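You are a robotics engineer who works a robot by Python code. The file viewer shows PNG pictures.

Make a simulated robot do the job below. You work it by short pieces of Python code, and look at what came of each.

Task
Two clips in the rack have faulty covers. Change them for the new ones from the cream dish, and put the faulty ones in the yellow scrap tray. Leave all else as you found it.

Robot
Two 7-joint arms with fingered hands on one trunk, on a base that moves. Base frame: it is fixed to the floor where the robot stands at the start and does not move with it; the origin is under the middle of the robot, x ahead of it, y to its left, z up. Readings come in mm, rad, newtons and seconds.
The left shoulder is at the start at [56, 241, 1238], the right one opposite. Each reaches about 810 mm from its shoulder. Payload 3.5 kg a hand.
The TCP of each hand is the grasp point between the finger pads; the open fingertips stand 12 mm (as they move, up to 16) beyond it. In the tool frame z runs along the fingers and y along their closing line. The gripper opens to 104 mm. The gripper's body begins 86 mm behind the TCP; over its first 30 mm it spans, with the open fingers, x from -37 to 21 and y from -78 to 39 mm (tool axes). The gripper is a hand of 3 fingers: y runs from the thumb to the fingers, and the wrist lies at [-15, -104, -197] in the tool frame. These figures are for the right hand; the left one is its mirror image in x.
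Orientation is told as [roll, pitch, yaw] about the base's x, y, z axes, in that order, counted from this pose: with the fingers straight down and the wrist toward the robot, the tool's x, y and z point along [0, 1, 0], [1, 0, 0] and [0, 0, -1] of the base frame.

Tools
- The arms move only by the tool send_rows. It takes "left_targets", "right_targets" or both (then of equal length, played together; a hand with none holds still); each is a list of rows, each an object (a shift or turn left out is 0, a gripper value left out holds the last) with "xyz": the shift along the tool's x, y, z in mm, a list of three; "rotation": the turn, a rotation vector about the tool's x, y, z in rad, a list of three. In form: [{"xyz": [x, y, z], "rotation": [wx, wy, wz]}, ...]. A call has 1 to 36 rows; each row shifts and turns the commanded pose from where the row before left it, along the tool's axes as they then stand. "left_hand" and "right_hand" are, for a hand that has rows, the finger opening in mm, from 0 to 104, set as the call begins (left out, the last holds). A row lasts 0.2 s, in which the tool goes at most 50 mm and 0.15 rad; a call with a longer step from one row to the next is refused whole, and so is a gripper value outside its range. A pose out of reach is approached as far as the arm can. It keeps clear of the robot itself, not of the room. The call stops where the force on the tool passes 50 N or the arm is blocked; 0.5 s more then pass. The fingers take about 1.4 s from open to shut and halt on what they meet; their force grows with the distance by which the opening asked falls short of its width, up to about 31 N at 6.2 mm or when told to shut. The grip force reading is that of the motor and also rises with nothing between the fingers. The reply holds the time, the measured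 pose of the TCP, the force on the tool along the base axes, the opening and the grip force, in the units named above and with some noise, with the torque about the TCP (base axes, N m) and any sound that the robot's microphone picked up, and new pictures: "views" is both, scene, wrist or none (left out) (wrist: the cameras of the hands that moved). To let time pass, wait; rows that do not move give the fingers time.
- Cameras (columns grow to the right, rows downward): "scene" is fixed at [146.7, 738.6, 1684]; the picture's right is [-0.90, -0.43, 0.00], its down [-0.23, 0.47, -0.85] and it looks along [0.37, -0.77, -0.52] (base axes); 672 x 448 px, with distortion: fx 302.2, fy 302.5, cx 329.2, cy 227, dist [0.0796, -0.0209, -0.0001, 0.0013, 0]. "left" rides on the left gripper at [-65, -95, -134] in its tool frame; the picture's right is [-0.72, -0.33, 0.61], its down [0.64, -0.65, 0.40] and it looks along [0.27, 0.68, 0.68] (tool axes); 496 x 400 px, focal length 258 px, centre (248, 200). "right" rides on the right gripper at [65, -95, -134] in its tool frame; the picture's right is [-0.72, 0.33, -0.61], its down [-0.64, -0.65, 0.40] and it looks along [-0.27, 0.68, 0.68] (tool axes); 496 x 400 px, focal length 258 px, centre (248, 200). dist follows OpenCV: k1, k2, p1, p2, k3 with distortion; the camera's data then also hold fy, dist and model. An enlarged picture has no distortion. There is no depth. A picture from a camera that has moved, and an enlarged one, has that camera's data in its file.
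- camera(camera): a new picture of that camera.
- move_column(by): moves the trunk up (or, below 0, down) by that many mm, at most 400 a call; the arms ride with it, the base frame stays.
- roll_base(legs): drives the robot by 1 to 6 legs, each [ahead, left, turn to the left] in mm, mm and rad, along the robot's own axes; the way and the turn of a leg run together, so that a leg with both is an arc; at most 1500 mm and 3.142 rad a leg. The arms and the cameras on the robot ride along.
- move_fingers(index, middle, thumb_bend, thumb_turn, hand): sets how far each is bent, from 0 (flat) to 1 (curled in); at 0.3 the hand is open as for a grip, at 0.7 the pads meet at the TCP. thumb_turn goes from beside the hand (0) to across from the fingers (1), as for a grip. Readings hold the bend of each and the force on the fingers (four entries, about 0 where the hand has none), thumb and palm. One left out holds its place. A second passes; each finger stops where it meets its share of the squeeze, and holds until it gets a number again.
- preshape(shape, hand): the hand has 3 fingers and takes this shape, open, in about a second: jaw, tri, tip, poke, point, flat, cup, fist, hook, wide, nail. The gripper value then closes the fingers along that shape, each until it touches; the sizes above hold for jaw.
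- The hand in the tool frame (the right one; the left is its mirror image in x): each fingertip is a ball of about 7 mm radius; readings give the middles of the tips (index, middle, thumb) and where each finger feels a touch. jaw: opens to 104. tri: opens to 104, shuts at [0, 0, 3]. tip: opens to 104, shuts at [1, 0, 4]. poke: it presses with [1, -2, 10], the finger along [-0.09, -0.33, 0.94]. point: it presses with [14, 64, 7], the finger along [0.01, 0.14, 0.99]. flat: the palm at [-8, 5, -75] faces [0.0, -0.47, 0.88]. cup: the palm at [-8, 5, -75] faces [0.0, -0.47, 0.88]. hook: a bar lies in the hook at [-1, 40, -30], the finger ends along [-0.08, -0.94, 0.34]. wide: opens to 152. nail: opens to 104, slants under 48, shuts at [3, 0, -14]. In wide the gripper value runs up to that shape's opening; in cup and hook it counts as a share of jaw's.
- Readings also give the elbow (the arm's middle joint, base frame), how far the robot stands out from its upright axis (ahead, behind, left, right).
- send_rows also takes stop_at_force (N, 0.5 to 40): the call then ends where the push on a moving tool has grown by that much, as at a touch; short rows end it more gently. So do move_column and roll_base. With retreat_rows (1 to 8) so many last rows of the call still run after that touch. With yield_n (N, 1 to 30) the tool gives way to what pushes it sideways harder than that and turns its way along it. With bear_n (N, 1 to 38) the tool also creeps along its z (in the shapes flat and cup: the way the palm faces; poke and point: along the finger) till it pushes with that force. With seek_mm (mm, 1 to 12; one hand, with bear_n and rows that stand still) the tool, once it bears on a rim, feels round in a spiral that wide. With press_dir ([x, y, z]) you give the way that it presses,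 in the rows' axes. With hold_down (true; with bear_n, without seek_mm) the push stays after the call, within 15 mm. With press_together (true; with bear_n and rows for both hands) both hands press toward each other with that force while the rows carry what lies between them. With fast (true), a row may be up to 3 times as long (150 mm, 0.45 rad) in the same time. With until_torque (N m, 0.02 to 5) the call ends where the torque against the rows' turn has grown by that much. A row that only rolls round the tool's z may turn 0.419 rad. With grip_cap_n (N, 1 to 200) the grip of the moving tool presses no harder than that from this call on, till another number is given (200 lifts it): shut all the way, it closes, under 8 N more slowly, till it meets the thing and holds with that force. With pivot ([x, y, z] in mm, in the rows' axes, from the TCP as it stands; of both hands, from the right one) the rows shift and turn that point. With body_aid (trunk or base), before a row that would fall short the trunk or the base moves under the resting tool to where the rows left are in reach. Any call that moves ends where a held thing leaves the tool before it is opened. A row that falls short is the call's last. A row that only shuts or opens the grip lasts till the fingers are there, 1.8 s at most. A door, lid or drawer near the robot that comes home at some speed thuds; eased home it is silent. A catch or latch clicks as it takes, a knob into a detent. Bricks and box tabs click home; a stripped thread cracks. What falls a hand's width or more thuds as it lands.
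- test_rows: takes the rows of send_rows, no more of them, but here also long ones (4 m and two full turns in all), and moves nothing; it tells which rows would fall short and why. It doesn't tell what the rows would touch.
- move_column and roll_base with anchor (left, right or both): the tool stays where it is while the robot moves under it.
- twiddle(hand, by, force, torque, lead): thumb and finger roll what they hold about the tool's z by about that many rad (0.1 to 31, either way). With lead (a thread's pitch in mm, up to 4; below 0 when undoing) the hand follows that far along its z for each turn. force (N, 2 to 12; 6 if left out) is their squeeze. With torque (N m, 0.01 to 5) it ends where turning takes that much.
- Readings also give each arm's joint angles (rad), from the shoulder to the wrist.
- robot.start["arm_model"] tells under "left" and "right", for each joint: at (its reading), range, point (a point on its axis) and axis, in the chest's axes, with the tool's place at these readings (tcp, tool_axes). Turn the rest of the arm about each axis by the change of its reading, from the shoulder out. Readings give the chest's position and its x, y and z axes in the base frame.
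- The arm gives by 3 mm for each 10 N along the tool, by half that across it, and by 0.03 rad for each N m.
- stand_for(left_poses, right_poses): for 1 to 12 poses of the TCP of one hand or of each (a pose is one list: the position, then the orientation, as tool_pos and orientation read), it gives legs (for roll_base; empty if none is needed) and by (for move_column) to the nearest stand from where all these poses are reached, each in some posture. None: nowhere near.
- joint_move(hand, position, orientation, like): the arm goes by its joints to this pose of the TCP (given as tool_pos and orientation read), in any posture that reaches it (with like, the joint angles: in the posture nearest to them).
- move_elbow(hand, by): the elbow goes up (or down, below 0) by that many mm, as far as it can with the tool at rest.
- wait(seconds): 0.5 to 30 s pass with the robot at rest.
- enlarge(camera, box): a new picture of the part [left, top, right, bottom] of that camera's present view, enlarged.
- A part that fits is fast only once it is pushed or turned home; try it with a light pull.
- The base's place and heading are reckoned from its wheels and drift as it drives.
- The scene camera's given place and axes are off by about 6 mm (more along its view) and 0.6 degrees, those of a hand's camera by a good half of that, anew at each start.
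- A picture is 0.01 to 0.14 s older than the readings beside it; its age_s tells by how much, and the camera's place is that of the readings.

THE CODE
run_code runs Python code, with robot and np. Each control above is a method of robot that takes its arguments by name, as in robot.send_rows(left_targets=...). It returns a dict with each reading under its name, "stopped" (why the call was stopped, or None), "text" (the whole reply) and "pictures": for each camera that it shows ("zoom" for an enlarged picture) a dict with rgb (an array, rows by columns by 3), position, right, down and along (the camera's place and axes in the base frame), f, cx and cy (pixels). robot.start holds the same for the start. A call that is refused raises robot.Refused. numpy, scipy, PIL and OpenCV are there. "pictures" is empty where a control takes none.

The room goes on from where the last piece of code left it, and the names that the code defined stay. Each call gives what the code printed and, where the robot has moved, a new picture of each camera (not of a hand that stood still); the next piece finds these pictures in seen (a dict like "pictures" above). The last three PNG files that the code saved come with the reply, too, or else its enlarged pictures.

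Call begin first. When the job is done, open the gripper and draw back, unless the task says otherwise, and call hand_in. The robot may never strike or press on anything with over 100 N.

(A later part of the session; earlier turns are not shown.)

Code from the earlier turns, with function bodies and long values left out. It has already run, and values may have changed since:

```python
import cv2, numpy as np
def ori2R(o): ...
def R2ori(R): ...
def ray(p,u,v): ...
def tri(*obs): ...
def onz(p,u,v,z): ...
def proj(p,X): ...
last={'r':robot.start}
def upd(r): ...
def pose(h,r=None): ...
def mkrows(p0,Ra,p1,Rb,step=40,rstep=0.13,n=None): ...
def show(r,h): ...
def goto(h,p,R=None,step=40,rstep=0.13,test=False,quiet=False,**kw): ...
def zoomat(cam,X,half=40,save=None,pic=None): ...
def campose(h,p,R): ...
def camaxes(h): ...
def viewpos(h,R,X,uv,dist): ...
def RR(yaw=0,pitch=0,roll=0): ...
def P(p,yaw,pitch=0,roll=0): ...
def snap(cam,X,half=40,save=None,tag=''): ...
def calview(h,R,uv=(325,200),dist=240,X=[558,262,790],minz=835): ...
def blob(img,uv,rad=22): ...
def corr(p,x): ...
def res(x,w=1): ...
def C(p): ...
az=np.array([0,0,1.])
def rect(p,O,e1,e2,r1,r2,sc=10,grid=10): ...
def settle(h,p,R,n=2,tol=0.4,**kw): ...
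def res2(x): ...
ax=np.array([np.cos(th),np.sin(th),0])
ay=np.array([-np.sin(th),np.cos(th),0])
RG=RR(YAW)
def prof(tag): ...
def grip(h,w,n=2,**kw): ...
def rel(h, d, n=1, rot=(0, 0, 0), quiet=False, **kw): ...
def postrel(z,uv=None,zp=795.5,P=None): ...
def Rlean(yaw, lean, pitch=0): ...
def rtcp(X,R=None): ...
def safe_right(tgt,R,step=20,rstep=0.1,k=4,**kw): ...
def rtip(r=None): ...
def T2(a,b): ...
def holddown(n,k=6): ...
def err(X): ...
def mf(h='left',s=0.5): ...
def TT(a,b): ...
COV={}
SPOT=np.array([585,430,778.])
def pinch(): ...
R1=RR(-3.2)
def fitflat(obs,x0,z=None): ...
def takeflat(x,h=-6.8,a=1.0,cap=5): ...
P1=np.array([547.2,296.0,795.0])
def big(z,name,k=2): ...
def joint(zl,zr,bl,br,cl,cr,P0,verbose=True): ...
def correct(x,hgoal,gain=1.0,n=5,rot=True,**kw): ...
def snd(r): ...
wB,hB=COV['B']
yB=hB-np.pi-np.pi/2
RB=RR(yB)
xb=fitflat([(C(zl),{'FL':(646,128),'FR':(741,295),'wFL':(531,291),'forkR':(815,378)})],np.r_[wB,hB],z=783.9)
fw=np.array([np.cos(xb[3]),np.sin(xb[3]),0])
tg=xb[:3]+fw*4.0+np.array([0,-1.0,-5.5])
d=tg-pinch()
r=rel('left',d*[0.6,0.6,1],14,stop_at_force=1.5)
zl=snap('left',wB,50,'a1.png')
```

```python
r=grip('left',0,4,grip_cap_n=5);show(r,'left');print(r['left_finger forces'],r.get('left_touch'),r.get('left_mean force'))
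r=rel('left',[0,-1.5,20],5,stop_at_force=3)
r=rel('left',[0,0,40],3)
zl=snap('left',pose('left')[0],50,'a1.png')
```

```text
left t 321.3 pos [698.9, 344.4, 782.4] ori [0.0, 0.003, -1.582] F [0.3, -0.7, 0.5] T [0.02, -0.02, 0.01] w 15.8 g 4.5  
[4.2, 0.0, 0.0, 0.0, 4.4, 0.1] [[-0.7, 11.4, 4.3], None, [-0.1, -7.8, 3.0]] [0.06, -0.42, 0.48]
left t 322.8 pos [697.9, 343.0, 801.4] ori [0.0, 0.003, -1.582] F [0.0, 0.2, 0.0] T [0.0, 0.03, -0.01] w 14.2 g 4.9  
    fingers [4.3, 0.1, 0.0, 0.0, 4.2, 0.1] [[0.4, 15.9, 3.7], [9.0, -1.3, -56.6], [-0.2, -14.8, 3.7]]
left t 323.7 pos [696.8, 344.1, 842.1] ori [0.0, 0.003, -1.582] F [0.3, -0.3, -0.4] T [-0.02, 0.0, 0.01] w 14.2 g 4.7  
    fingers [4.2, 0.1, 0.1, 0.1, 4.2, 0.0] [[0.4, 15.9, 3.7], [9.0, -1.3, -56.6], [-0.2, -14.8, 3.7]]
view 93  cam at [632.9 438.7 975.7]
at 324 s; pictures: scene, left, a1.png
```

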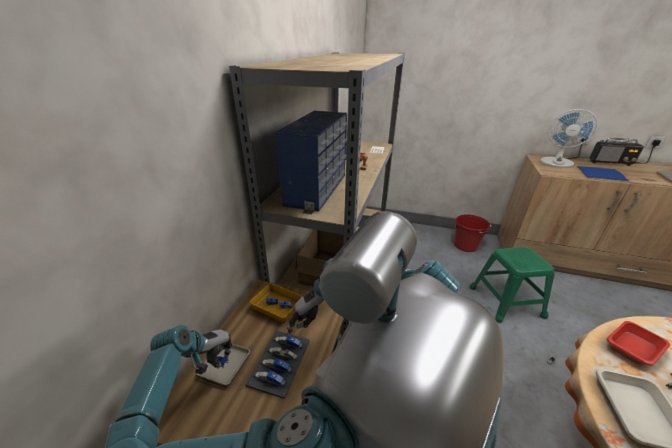

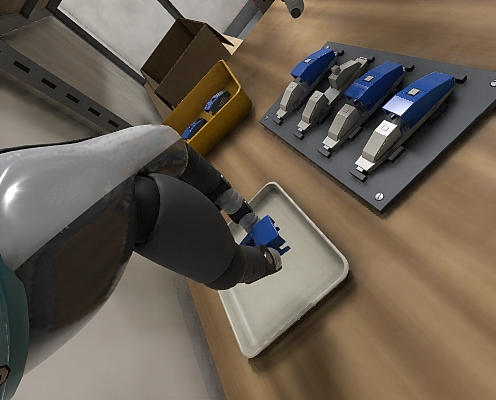

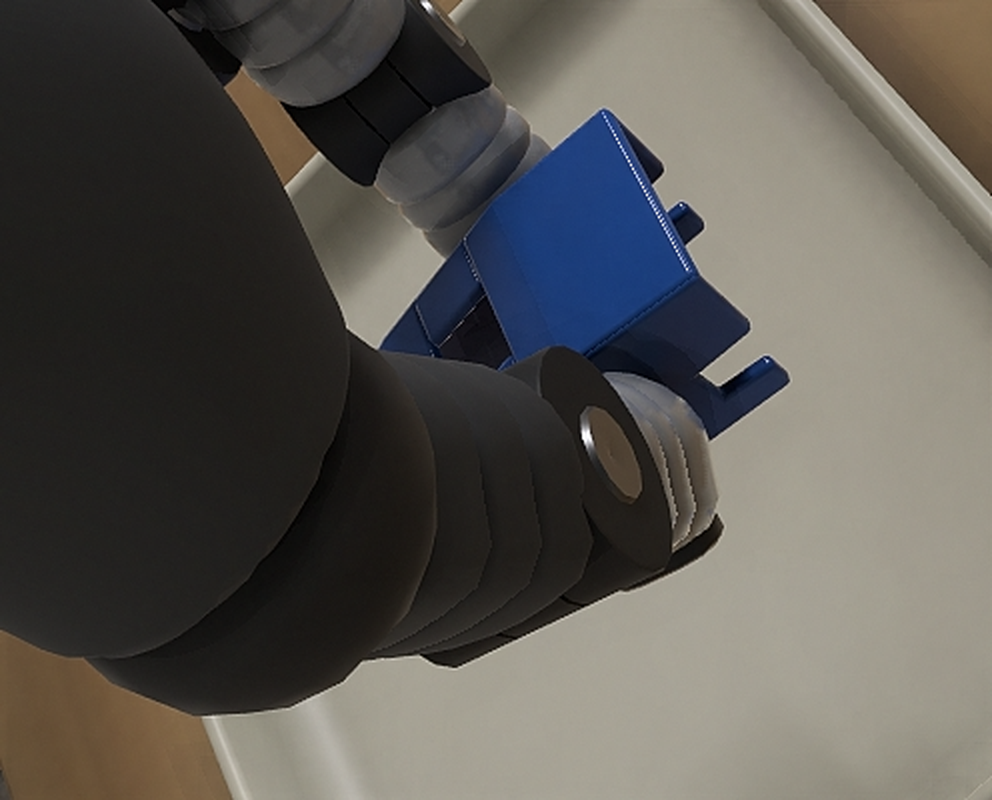

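```python
r=goto('left',[650,400,850],RR(-2.3),step=25,rstep=0.1)
r=goto('left',SPOT+az*40,R1,step=25,rstep=0.1)
r=goto('left',SPOT+az*9,R1,step=10,stop_at_force=2)
r=rel('left',[0,0,-14],12,stop_at_force=1.5)
assert r['stopped'] and r['left_tool_pos'][2]<781
r=rel('left',[0,0,0.7],1)
r=grip('left',29,4);show(r,'left')
r=rel('left',[0,0,25],3)
r=rel('left',[0,0,35],2)
S0=np.array([585,426,779.])
for y in [-2.2,-1.2]:
    r=goto('left',[600,426,850],RR(y),step=25,rstep=0.13)
e1=snap('left',S0,45,'a2.png')
r=goto('left',S0+az*35,RR(-0.06),step=25,rstep=0.13);print(r['left_elbow'])
upd(robot.wait(seconds=0.5))
e2=snap('left',S0,45,'a1.png')
```

```text
left t 325.8 pos [651.4, 399.3, 849.7] ori [0.006, 0.004, -2.307] F [-0.4, 0.6, -0.1] T [-0.01, 0.0, -0.03] w 14.2 g 4.9  
left t 327.9 pos [584.8, 429.5, 817.4] ori [0.001, -0.003, 3.088] F [-0.6, 0.9, 0.0] T [0.04, -0.02, -0.03] w 14.2 g 4.5  
left t 329.4 pos [585.8, 431.4, 786.4] ori [0.0, -0.003, 3.08] F [-0.5, 0.0, 0.6] T [0.03, -0.02, -0.01] w 14.2 g 4.6  
left t 331.8 pos [586.1, 430.7, 778.3] ori [0.0, -0.003, 3.08] F [0.5, -0.4, -0.2] T [0.01, 0.02, -0.01] w 15.7 g 5.2 STOP stopped in row 9 (left hand): the force on the tool changed by as much as was asked; the commanded pose now lies on the row's line, as far along as the tool got
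    fingers [4.6, 0.1, 0.1, 0.0, 4.7, 0.1] [[-0.3, 15.1, 4.1], [9.0, -1.3, -56.6], [-1.7, -14.2, 3.3]]
left t 332.0 pos [586.1, 430.7, 778.2] ori [0.0, -0.003, 3.08] F [0.3, 0.0, -0.1] T [0.0, 0.02, 0.02] w 15.7 g 4.6  
    fingers [4.7, 0.0, 0.0, 0.0, 4.7, 0.0] [[-0.3, 15.1, 4.1], [9.0, -1.3, -56.6], [-1.7, -14.2, 3.3]]
left t 333.8 pos [586.1, 430.6, 778.2] ori [0.0, -0.003, 3.08] F [0.2, -0.2, -0.3] T [0.02, 0.01, 0.0] w 29.0 g 0.0  
left t 334.8 pos [584.2, 431.4, 802.6] ori [0.0, -0.001, 3.08] F [0.1, -0.4, 0.5] T [-0.01, 0.01, -0.03] w 29.0 g 0.1  
    fingers [0.0, 0.1, 0.0, 0.1, 0.1, 0.0] [[-0.3, 22.5, 3.9], [9.1, -3.1, -46.3], [0.5, -21.6, 3.0]]
left t 335.7 pos [585.7, 431.2, 840.2] ori [0.0, -0.003, 3.08] F [0.9, 0.0, -0.1] T [-0.02, 0.03, 0.0] w 29.0 g 0.1  
    fingers [0.0, 0.1, 0.0, 0.0, 0.0, 0.0] [[-0.3, 22.5, 3.9], [9.1, -3.1, -46.3], [0.5, -21.6, 3.0]]
left t 337.7 pos [599.5, 424.3, 849.4] ori [0.004, 0.005, -2.197] F [0.1, 1.5, -0.6] T [-0.02, 0.01, -0.03] w 29.0 g 0.1  
left t 339.6 pos [600.8, 426.6, 850.3] ori [-0.002, -0.002, -1.199] F [-0.3, 0.1, 0.1] T [-0.01, 0.0, -0.01] w 29.0 g 0.1  
view 94  cam at [505.7 490.6 983.3]
left t 342.0 pos [584.7, 426.6, 815.4] ori [-0.003, -0.002, -0.063] F [-0.2, 0.1, 0.6] T [0.02, -0.01, 0.0] w 29.0 g 0.1  
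[483.9, 726.7, 1003.8]
view 95  cam at [484.8 368.7 947.9]
at 342 s; pictures: scene, left, a2.png, a1.png
```

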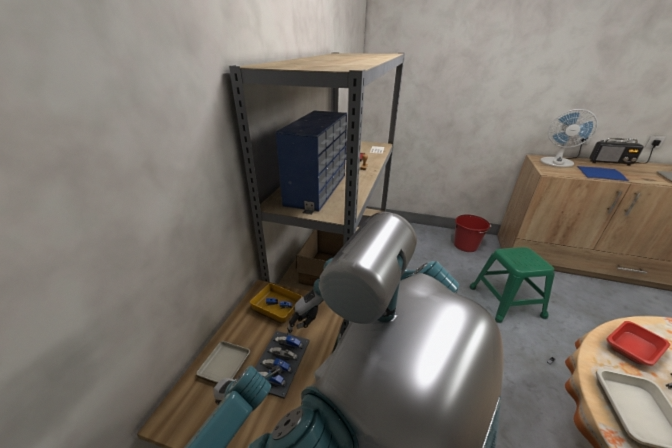

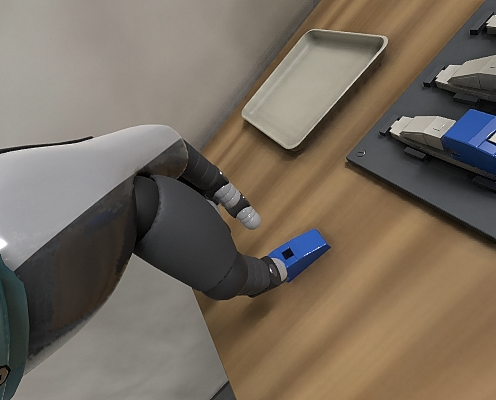

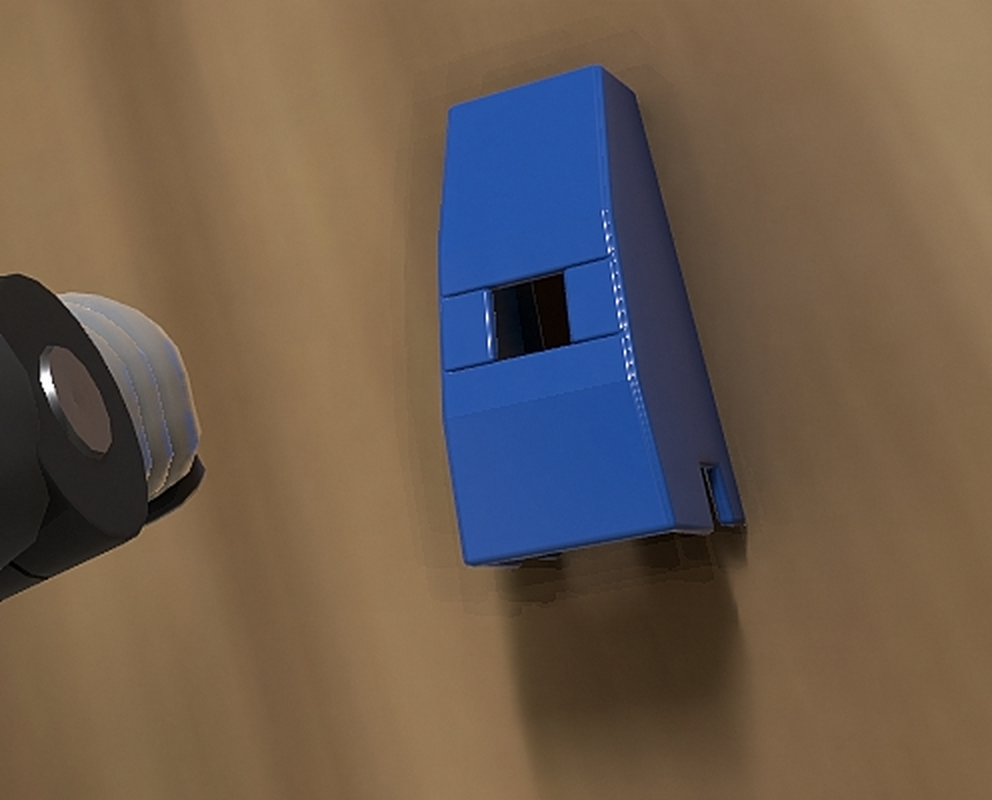

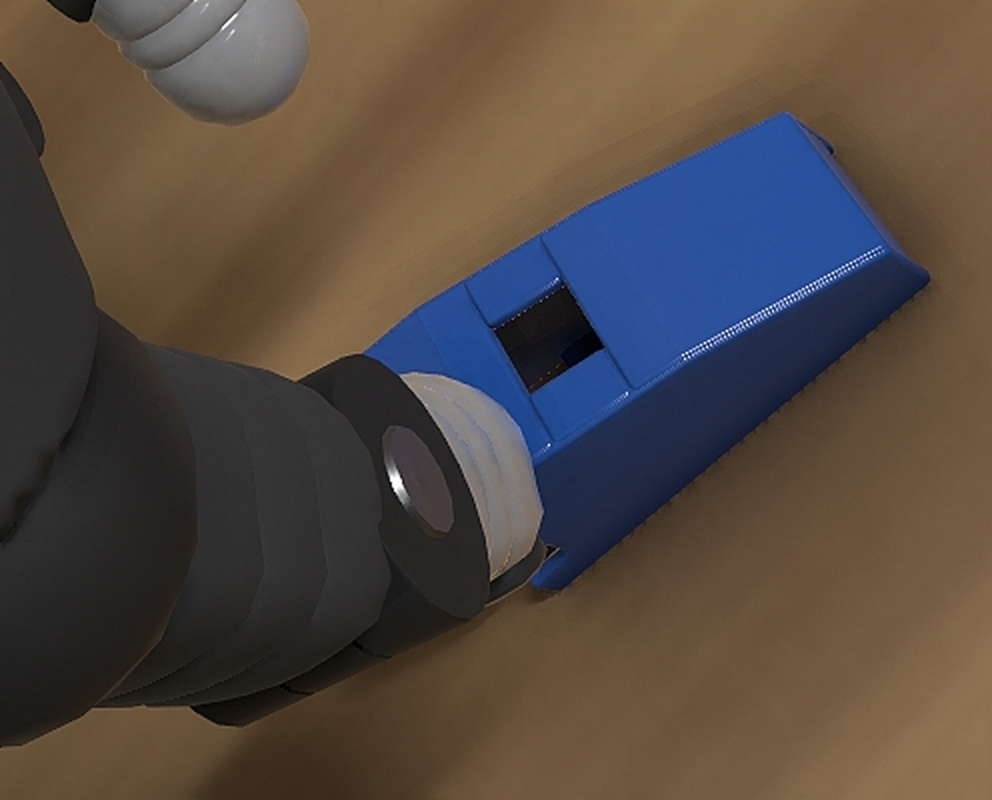

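```python
o2={'RL':(888,249),'RR':(789,112),'wRR':(562,283),'wRL':(603,347),'wFL':(530,393),'wFR':(494,327),'bRL':(930,279),'forkL':(557,590)}
xb=fitflat([(C(e2),o2)],[585,426,778.4,1.52],z=778.4)
takeflat(xb,a=1.5)
g0=snap('left',xb[:3],50,'a3.png')
r=grip('left',0,3,grip_cap_n=10)
r=rel('left',[0,0,20],4,stop_at_force=3)
r=rel('left',[0,0,50],3)
r=safe_right([528,45,865],RR(0.7,0),step=25,k=5)
P3=np.array([558.5,202.5,793.0])
r=goto('left',[560,330,855],RR(-0.8),step=25,rstep=0.12)
r=goto('left',P3+az*60,RG,step=25,rstep=0.12)
r=goto('left',P3+az*38,RG,step=8,stop_at_force=2)
upd(robot.wait(seconds=0.5))
zl=snap('left',P3+ax*6+az*8,62,'a1.png')
zr=snap('right',P3+ax*6+az*8,46,'a2.png')
```

```text
fit [583.14 424.01 778.4 ] 88.69054998853842 rms 1.5
left t 343.9 pos [582.7, 426.2, 789.4] ori [-0.002, 0.001, -0.025] F [-0.2, 0.4, -0.4] T [0.01, 0.02, -0.02] w 29.0 g 0.1  
    fingers [0.0, 0.1, 0.1, 0.1, 0.1, 0.0] [[-0.3, 22.5, 3.9], [9.1, -3.1, -46.3], [0.5, -21.6, 3.0]]
[583.15 426.28 785.95]
left t 345.1 pos [582.8, 425.7, 782.7] ori [-0.002, -0.001, -0.025] F [0.1, -0.1, 0.0] T [-0.01, 0.03, 0.02] w 29.0 g 0.1  
    fingers [0.0, 0.0, 0.0, 0.0, 0.0, 0.0] [[-0.3, 22.5, 3.9], [9.1, -3.1, -46.3], [0.5, -21.6, 3.0]]
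[583.26 425.78 779.25]
left t 346.4 pos [583.7, 425.6, 774.0] ori [-0.002, 0.001, -0.025] F [1.3, 0.1, -0.3] T [-0.02, -0.03, 0.02] w 29.0 g 0.1  
    fingers [0.0, 0.0, 0.0, 0.1, 0.1, 0.0] [[-0.3, 22.5, 3.9], [9.1, -3.1, -46.3], [0.5, -21.6, 3.0]]
[584.15 425.68 770.55] [583.17 425.51 771.6 ]
left t 348.3 pos [583.8, 425.6, 774.2] ori [-0.002, 0.001, -0.025] F [0.2, -0.3, 0.6] T [0.01, -0.02, -0.01] w 12.0 g 5.4  
[5.3, 0.1, 0.0, 0.0, 5.4, 0.0] [[0.6, 8.9, 4.0], None, [-0.5, -9.3, 2.7]] [-0.06, -0.01, 0.24] [583.5  425.9  770.85]
view 96  cam at [487.1 363.5 908.3]
left t 350.2 pos [583.1, 425.0, 794.3] ori [-0.002, -0.001, -0.025] F [-0.3, 0.3, -0.3] T [-0.01, -0.01, 0.03] w 11.0 g 9.8  
    fingers [10.6, 0.0, 0.1, 0.0, 10.5, 0.1] [[-0.1, 13.5, 4.3], [7.5, -2.5, -58.0], [-0.3, -13.8, 2.8]]
left t 351.2 pos [583.4, 425.3, 844.6] ori [-0.002, -0.002, -0.028] F [0.4, 0.1, -0.7] T [-0.04, 0.03, -0.04] w 11.0 g 10.0  
    fingers [10.5, 0.0, 0.1, 0.1, 10.5, 0.1] [[-0.1, 13.5, 4.3], [7.5, -2.5, -58.0], [-0.3, -13.8, 2.8]]
4 every row is in reach
[528.2, 45.3, 865.6] elbow [233.0, -171.2, 973.7] [-0.8, 0.0, -0.1] None
left t 354.3 pos [560.1, 328.2, 855.4] ori [0.004, 0.002, -0.797] F [-0.1, 0.3, -1.2] T [-0.01, -0.03, -0.02] w 11.7 g 9.7  
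left t 356.0 pos [557.3, 202.5, 854.0] ori [-0.006, -0.006, -1.437] F [-0.9, 0.1, 0.6] T [-0.03, -0.01, 0.0] w 11.7 g 10.0  
left t 357.4 pos [560.2, 203.9, 831.6] ori [0.002, 0.0, -1.435] F [0.2, 0.7, 0.9] T [0.0, 0.03, -0.01] w 11.7 g 9.7  
view 97  cam at [481.4 288.2 965.4]
view 98  cam at [415.1  32.2 999.2]
at 358 s; pictures: scene, right, left, a3.png, a1.png, a2.png
```

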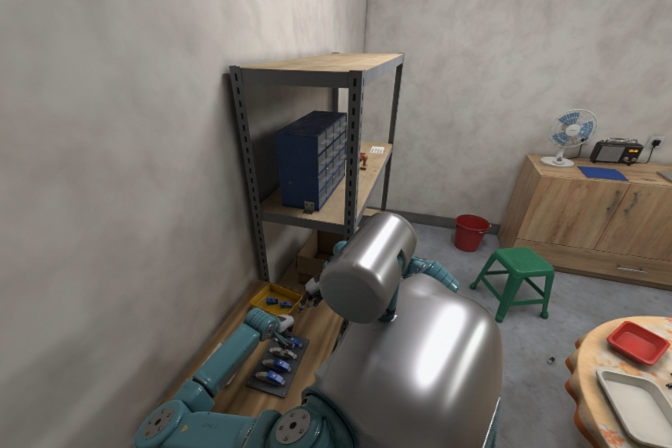

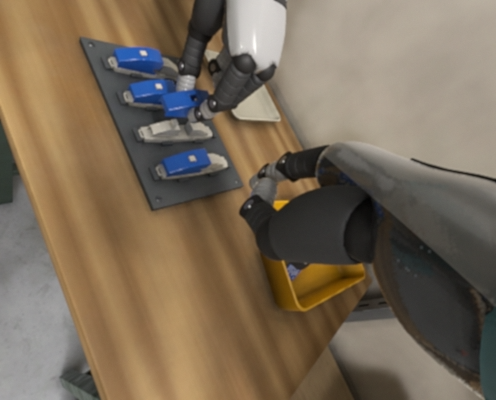

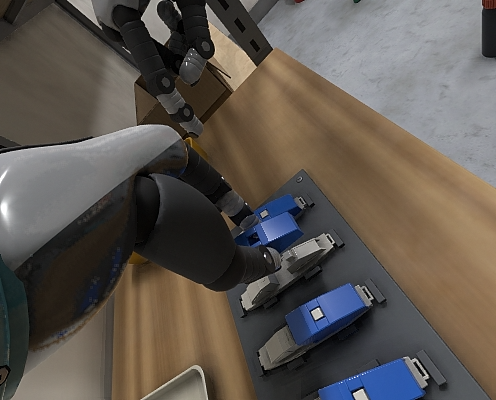

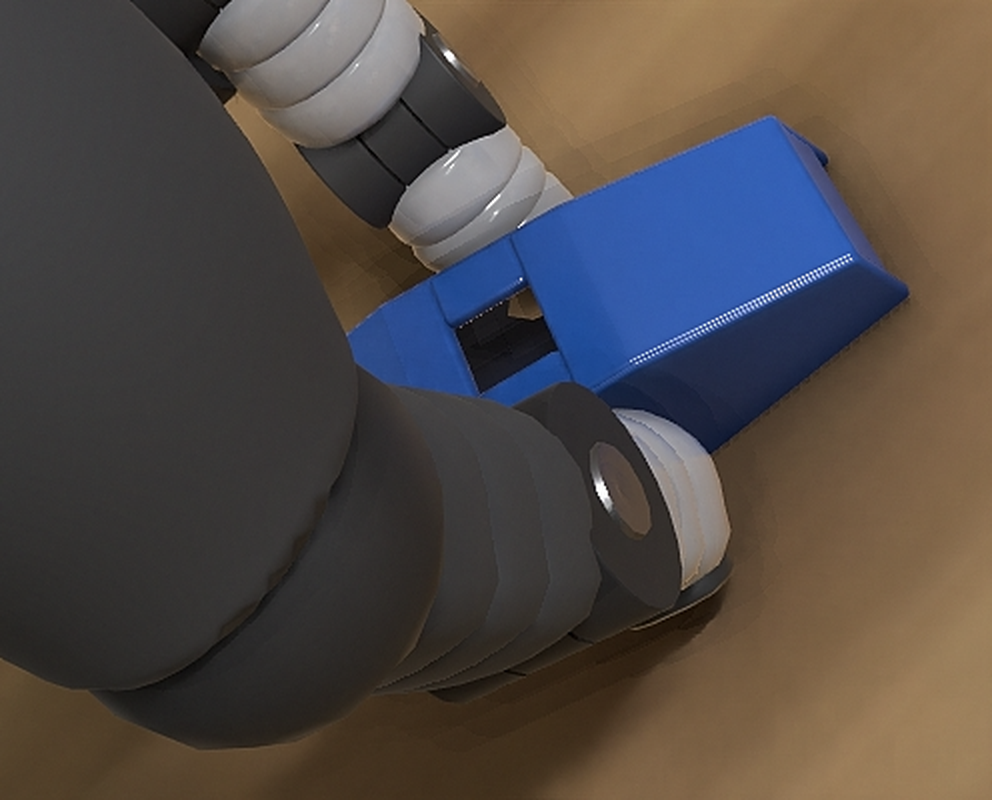

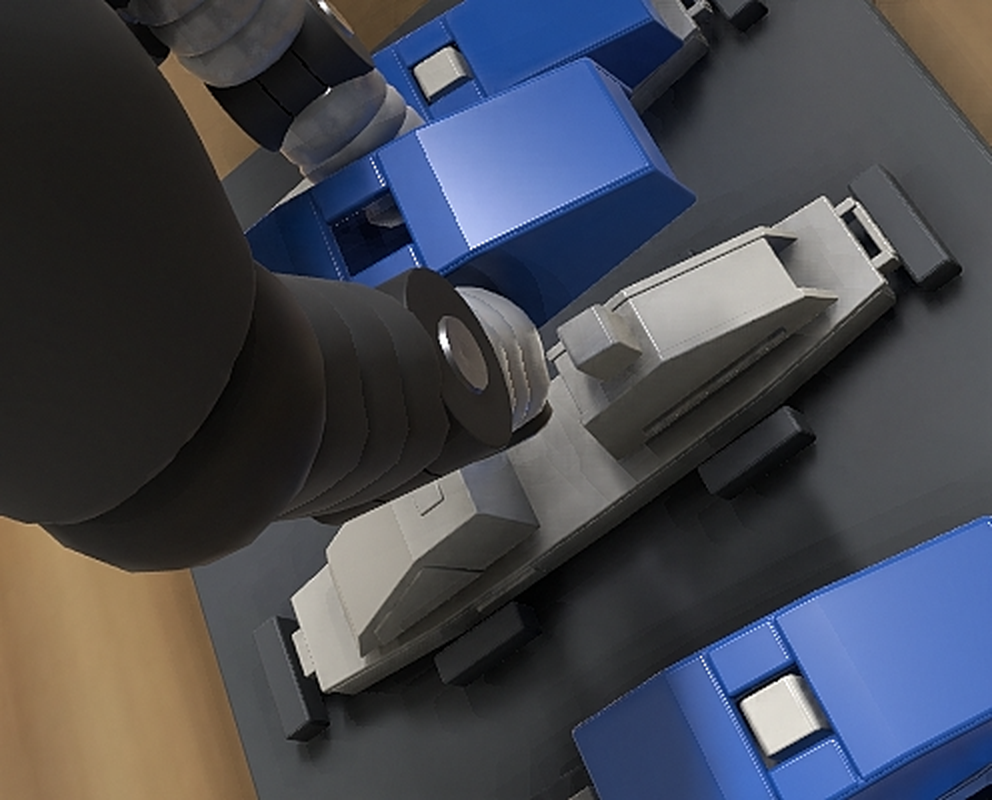

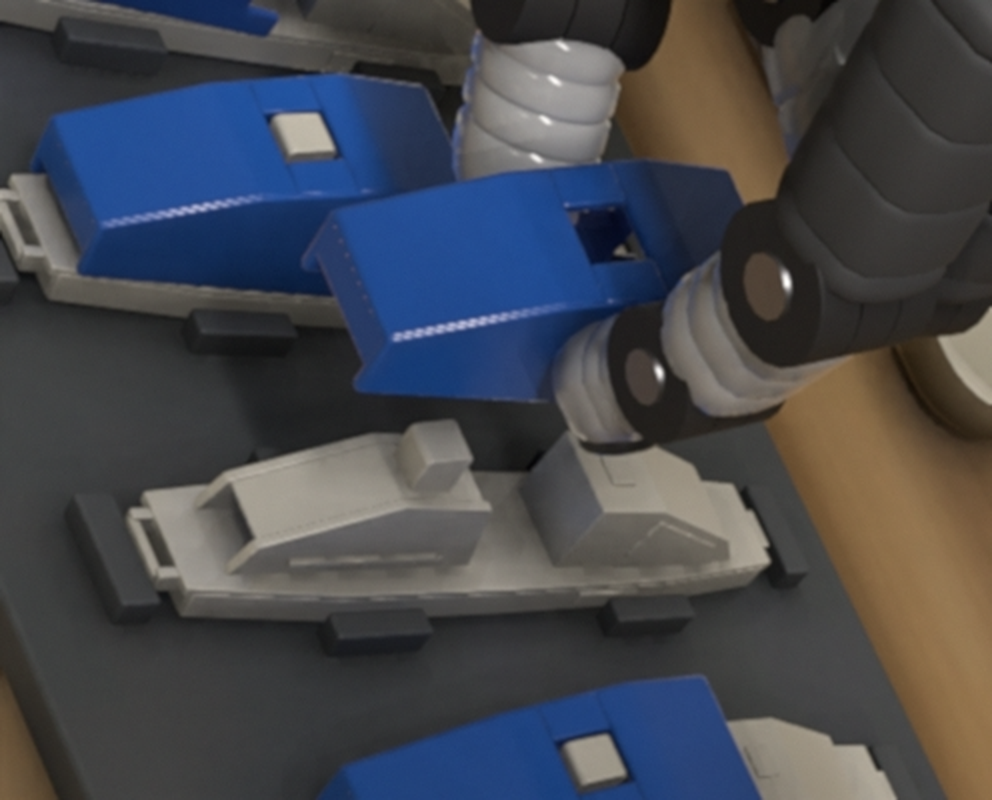

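```python
bl={'post':(587,336),'rR':(823,196),'rL':(885,281),'fR':(290,599),'fL':(323,693),'tL':(837,298),'tR':(796,238)}
br={'post':(442,442),'rR':(183,590),'rL':(143,492),'fR':(769,561),'fL':(733,485),'tR':(228,571),'tL':(197,506),'sq':(621,468)}
cl={'RL':(654,167),'RR':(588,56),'bRL':(696,199),'bRR':(632,93),'wRR':(389,188),'wRL':(413,242),'wFR':(330,225)}
cr={'RL':(334,211),'RR':(390,341),'bRL':(302,264),'bRR':(353,389),'FL':(726,171),'wRL':(566,208),'wFL':(622,204),'wFR':(648,260),'wRR':(592,265)}
x=joint(zl,zr,bl,br,cl,cr,P3)
r=correct(x,23,n=8,stop_at_force=2)
upd(robot.wait(seconds=0.5))
zl=snap('left',P3+ax*4+az*3,58,'a1.png')
zr=snap('right',P3+ax*6+az*4,44,'a2.png')
```

```text
body [557.56 202.64 793.95] 8.11 | cover rel [ 1.45 -1.31 39.88] rot deg [ 2.4  -0.13 -0.44] | camoff [-1.43  1.98 -1.12] rms px 1.7 sd [0.12 0.12 0.18] [0.56 0.3  0.32]
[ 1. -1.  3. -1.  2.  1.  0.  2. -2.  2. -1. -1. -1. -1. -5.  1. -2.  4. -0. -0. -1. -1.  2. -1.  1. -1.  2. -3. -1. -1.  3.  0. -1.  1.  4.  1.  2.
 -1. -1.  1. -1. -1. -1.  2.  2.  0.  1. -3. -0. -1.  2. -0. -0. -1. -3.  1. -1.  0. -1.  1. -3.  1.]
move [ -1.63   0.99 -16.97] rot [-2.39 -0.21  0.44]
left t 359.8 pos [557.6, 204.1, 813.6] ori [0.004, -0.034, -1.424] F [-0.3, -0.1, -0.2] T [0.01, -0.03, -0.01] w 12.8 g 10.4  
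    fingers [10.5, 0.0, 0.1, 0.0, 10.4, 0.0] [[-0.1, 13.5, 4.3], [7.5, -2.5, -58.0], [-0.3, -13.8, 2.8]]
view 99  cam at [477.9 292.6 944. ]
view 100  cam at [415.1  32.2 999.2]
at 360 s; pictures: scene, left, a1.png, a2.png
```

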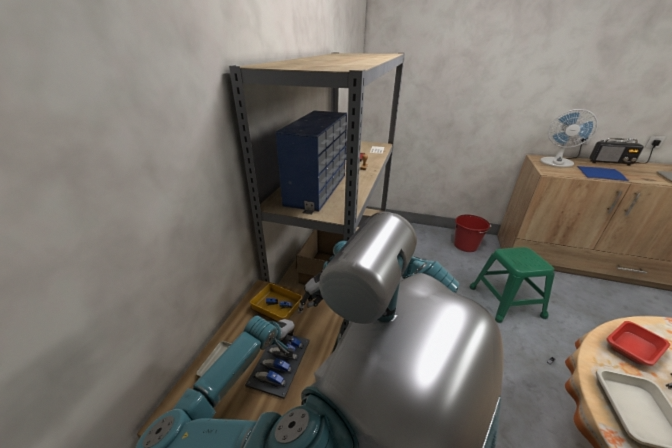

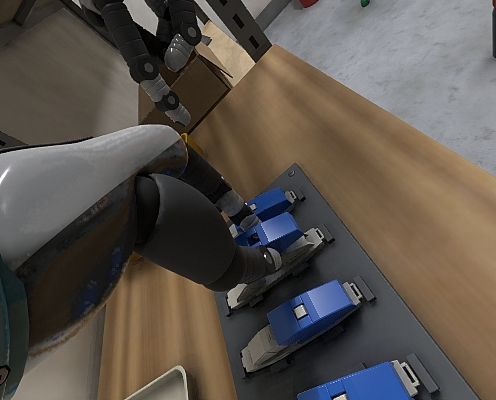

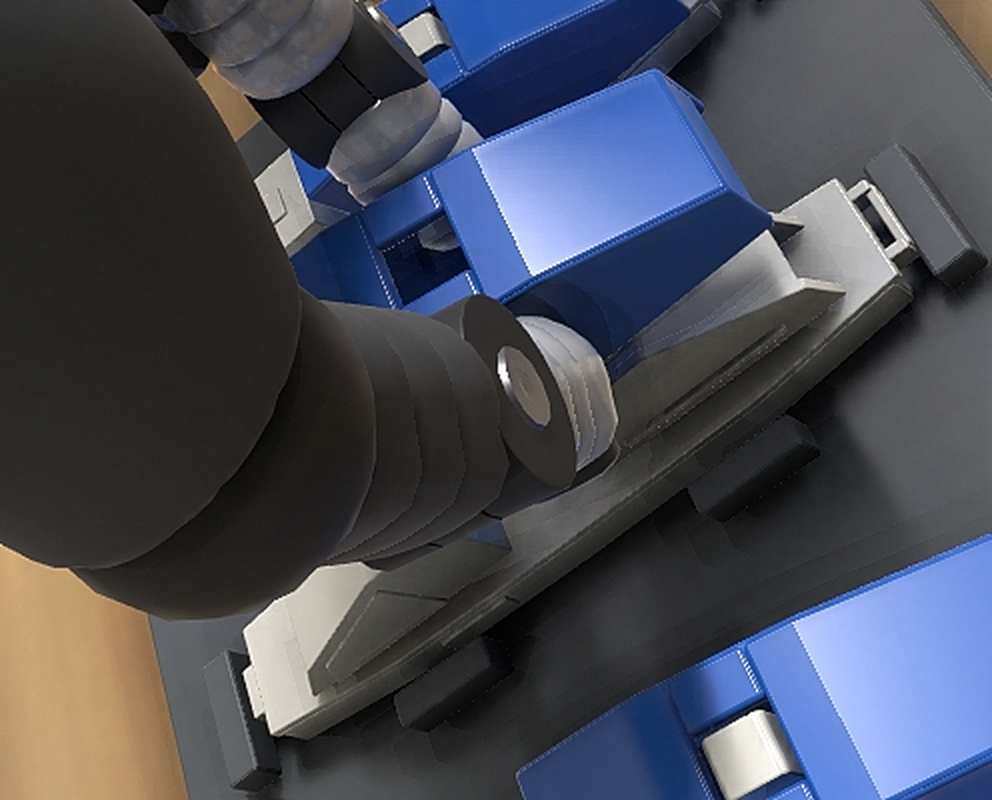

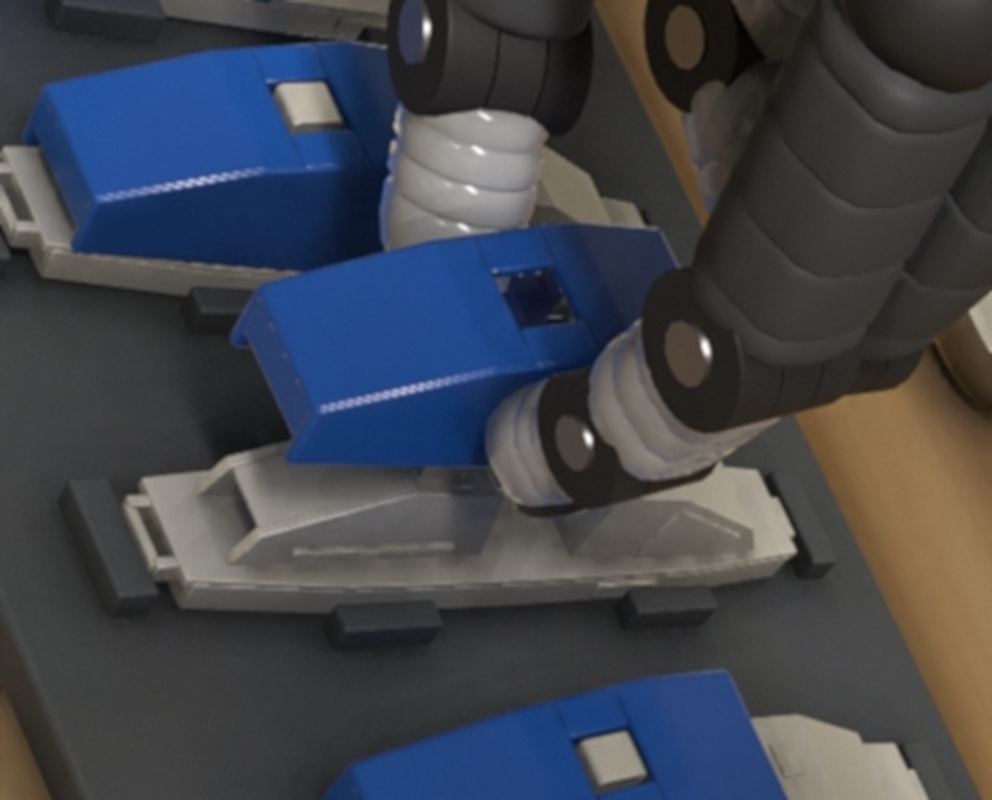

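```python
bl={'rR':(836,178),'rL':(900,272),'fR':(242,631),'fL':(274,736),'tL':(846,291),'tR':(803,225)}
br={'rR':(181,581),'rL':(140,479),'fR':(795,550),'fL':(756,470),'tR':(228,561),'tL':(196,493)}
cl={'RL':(728,189),'RR':(657,68),'bRL':(773,223),'bRR':(703,108),'wRR':(444,211),'wRL':(470,269),'wFR':(380,251)}
cr={'RL':(261,286),'RR':(319,412),'bRL':(230,341),'bRR':(284,460),'FL':(660,227),'wRL':(494,273),'wFL':(552,267),'wFR':(580,321),'wRR':(520,328)}
x=joint(zl,zr,bl,br,cl,cr,P3)
assert abs(x[4])<2 and abs(x[5])<2
r=correct(x,19.5,gain=0.8,n=3,rot=False,stop_at_force=2)
r=rel('left',az*(-8),8,stop_at_force=2)
print(mf())
zl=snap('left',P3+ax*4-az*2,58,'a1.png')
zr=snap('right',P3+ax*6-az*2,44,'a2.png')
```

```text
body [557.57 202.58 793.45] 8.2 | cover rel [-0.05  0.42 22.92] rot deg [-0.2  -0.38 -0.08] | camoff [-1.24  1.98 -1.58] rms px 1.9 sd [0.11 0.11 0.17] [0.55 0.29 0.31]
[ 3. -1.  2.  1.  2.  2. -3.  1. -1. -0.  0. -2. -4.  1. -2.  5. -1. -0. -0. -1.  2. -1.  1. -1.  2. -4.  3.  1. -2.  0.  3.  1.  2. -1. -1.  1. -1.
 -1.  1. -0.  1. -2.  1. -2.  4.  1. -2.  0. -3.  1. -1. -1. -3.  0. -2.  1.]
move [ 0.09 -0.32 -3.42] rot [0. 0. 0.]
left t 361.4 pos [558.6, 204.3, 809.8] ori [0.004, -0.034, -1.424] F [-0.8, -1.6, 0.3] T [0.01, 0.03, -0.01] w 12.8 g 9.9  
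    fingers [10.5, 0.0, 0.0, 0.1, 10.5, 0.1] [[-0.1, 13.5, 4.3], [7.5, -2.5, -58.0], [-0.3, -13.8, 2.8]]
left t 363.3 pos [557.4, 204.2, 801.2] ori [0.004, -0.034, -1.424] F [-0.2, 0.0, 0.0] T [-0.02, -0.02, -0.02] w 12.8 g 10.3  
    fingers [10.5, 0.0, 0.0, 0.1, 10.4, 0.0] [[-0.1, 13.5, 4.3], [7.5, -2.5, -58.0], [-0.3, -13.8, 2.8]]
[-0.31 -0.09  0.35]
view 101  cam at [478.8 292.3 932.5]
view 102  cam at [415.1  32.2 999.1]
at 364 s; pictures: scene, left, a1.png, a2.png
```

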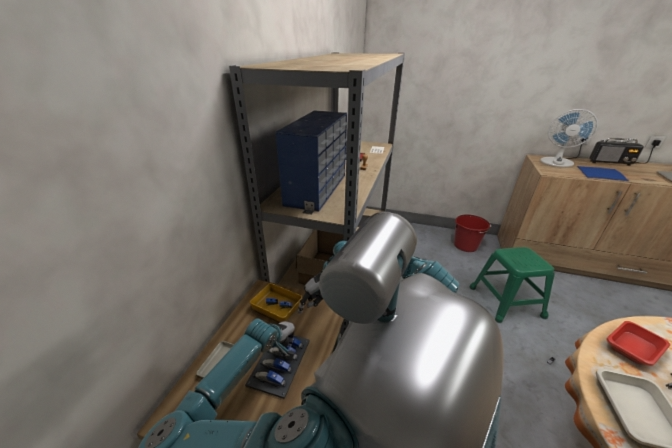

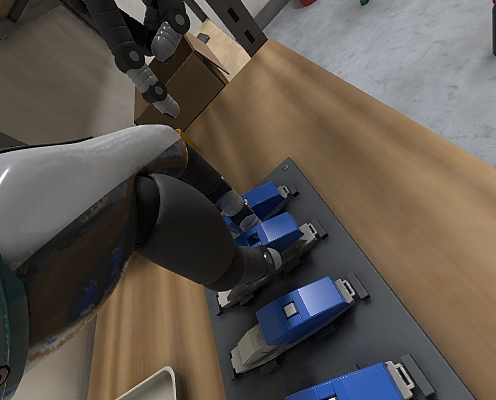

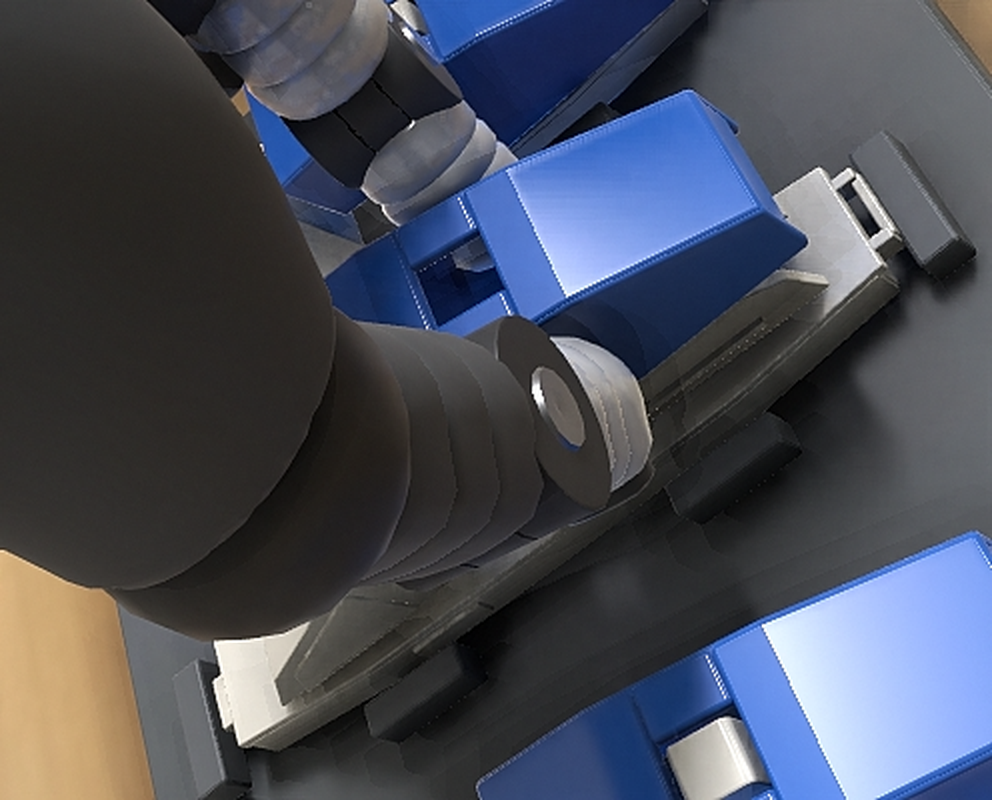

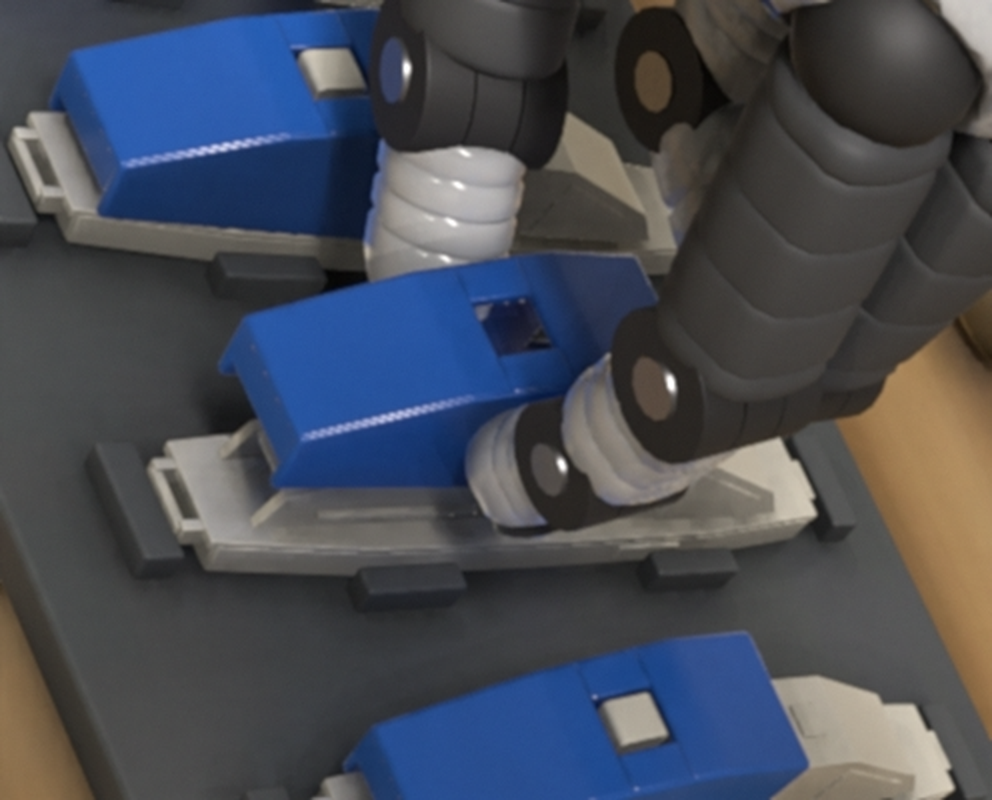

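```python
bl={'rR':(820,166),'rL':(883,263),'fL':(242,746),'tL':(827,282)}
br={'rR':(207,541),'rL':(166,441),'fR':(816,514),'fL':(778,438),'tR':(253,522),'tL':(222,456)}
cl={'RL':(762,210),'RR':(692,89),'bRL':(807,243),'bRR':(738,129),'wRR':(478,232),'wRL':(504,290),'wFR':(414,272)}
cr={'RL':(247,317),'RR':(303,440),'bRL':(218,371),'bRR':(271,485),'FL':(638,256),'wRL':(475,302),'wFL':(532,297),'wFR':(559,348),'wRR':(501,355)}
x=joint(zl,zr,bl,br,cl,cr,P3)
assert abs(x[4])<1.2 and abs(x[5])<1.2
r=rel('left',az*(-(x[6]+1.0))-ax*x[4]*0.7-ay*x[5]*0.7,13,stop_at_force=3);print(snd(r))
print(mf(),last['r']['left_tool_pos'],last['r']['left_finger forces'])
zl=snap('left',P3+ax*4-az*4,58,'a1.png')
zr=snap('right',P3+ax*6-az*4,44,'a2.png')
```

```text
body [558.81 202.65 792.81] 8.05 | cover rel [-0.46  0.08 11.82] rot deg [-0.5  -0.31 -0.1 ] | camoff [ 0.03  2.25 -2.43] rms px 2.3 sd [0.12 0.12 0.17] [0.57 0.3  0.33]
[ 3. -1.  3.  1. -4.  0.  0.  0. -4.  1. -3.  5. -0.  0. -1. -2.  2. -1.  1. -1.  3. -4.  3.  3. -2.  1.  4.  1.  2. -4. -1.  2. -1. -1.  2.  1.  1.
 -3.  2. -3.  3.  1. -2. -0. -3.  1. -2. -1. -3.  1. -3.  2.]
left t 366.8 pos [557.4, 204.2, 789.1] ori [0.004, -0.034, -1.424] F [0.2, 0.1, -0.4] T [-0.01, 0.03, -0.02] w 13.2 g 9.8  
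    fingers [10.6, 0.0, 0.0, 0.1, 10.6, 0.1] [[-0.1, 13.5, 4.3], [7.5, -2.5, -58.0], [-0.3, -13.8, 2.8]]
[]
[-0.03  0.07 -0.26] [557.3, 204.1, 789.1] [10.6, 0.0, 0.0, 0.0, 10.6, 0.1]
view 103  cam at [478.6 291.1 919.9]
view 104  cam at [415.1  32.2 999.2]
at 367 s; pictures: scene, left, a1.png, a2.png
```

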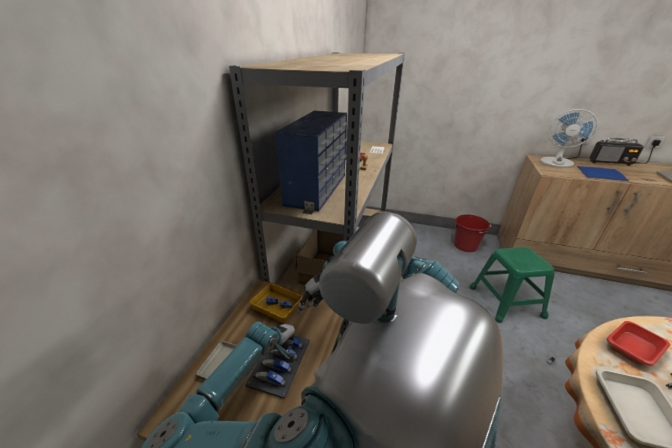

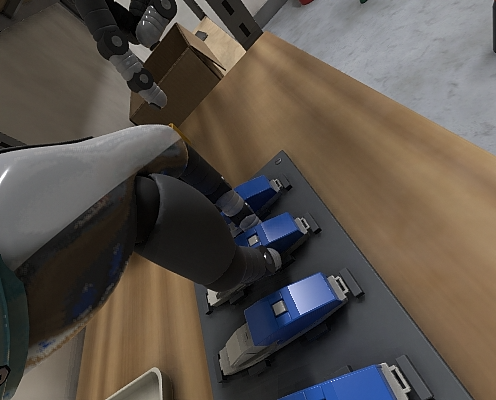

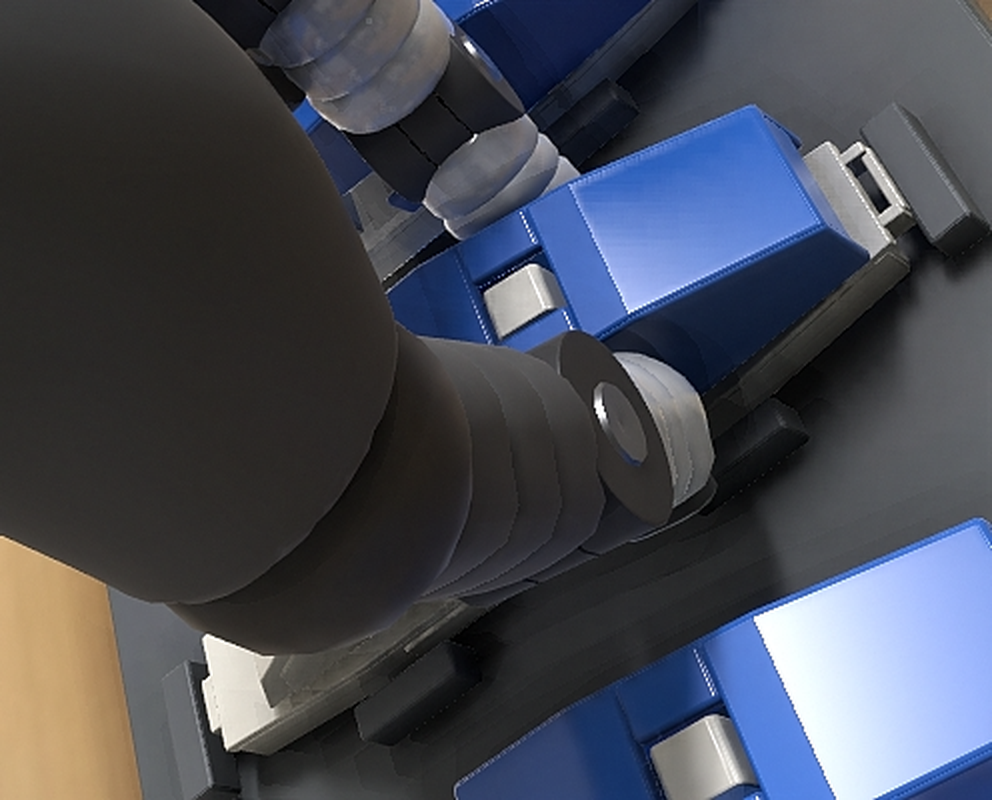

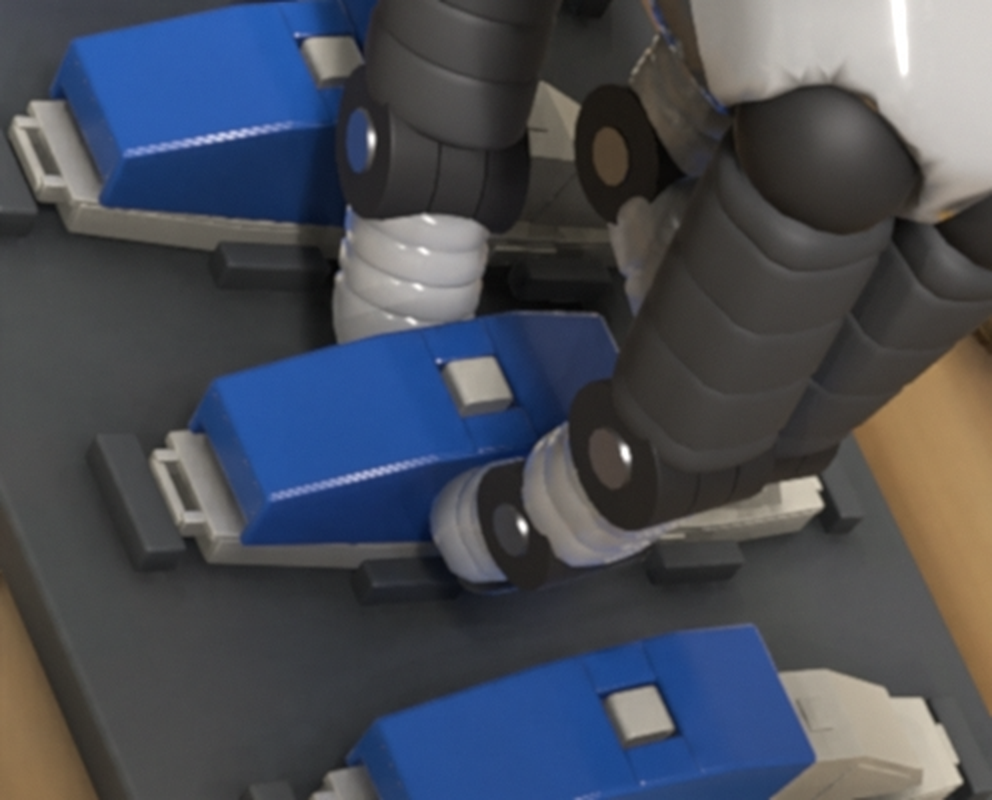

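```python
r=grip('left',0,3,grip_cap_n=14);print(snd(r))
got=False
for i in range(9):
    r=rel('left',[0,0,-1.0],1,quiet=True,stop_at_force=8);s1=snd(r)
    f=mf();r=last['r'];print(r['left_tool_pos'],f,r['left_finger forces'],r['left_fingertips'][0],r['left_fingertips'][2],s1,snd(r))
    got=got or bool(s1 or snd(r))
    if f[2]>12 or (got and f[2]>7): break
zl=snap('left',P3+ax*4-az*4,58,'a1.png')
zr=snap('right',P3+ax*6-az*4,44,'a2.png')
```

```text
[]
[557.5, 204.1, 788.8] [ 0.76 -0.1   2.18] [14.1, 0.0, 0.1, 0.0, 14.1, 0.0] [0.1, 12.9, 3.5] [-0.3, -13.8, 2.8] [] []
[558.9, 204.1, 789.6] [-0.15  1.32  4.87] [13.6, 0.1, 0.1, 0.0, 14.9, 0.0] [0.1, 12.9, 3.5] [-0.3, -13.8, 2.8] ['heard: snap'] []
[558.9, 204.1, 789.4] [-0.2   1.35  6.18] [13.8, 0.0, 0.0, 0.0, 15.3, 0.0] [0.1, 12.9, 3.5] [-0.3, -13.8, 2.8] [] []
[558.9, 204.0, 789.1] [-0.03  2.03  7.81] [13.9, 0.1, 0.0, 0.0, 15.8, 0.0] [0.1, 12.9, 3.5] [-0.3, -13.8, 2.8] [] []
view 105  cam at [478.1 291.2 918.6]
view 106  cam at [414.7  32.5 999.3]
at 372 s; pictures: scene, a1.png, a2.png
```

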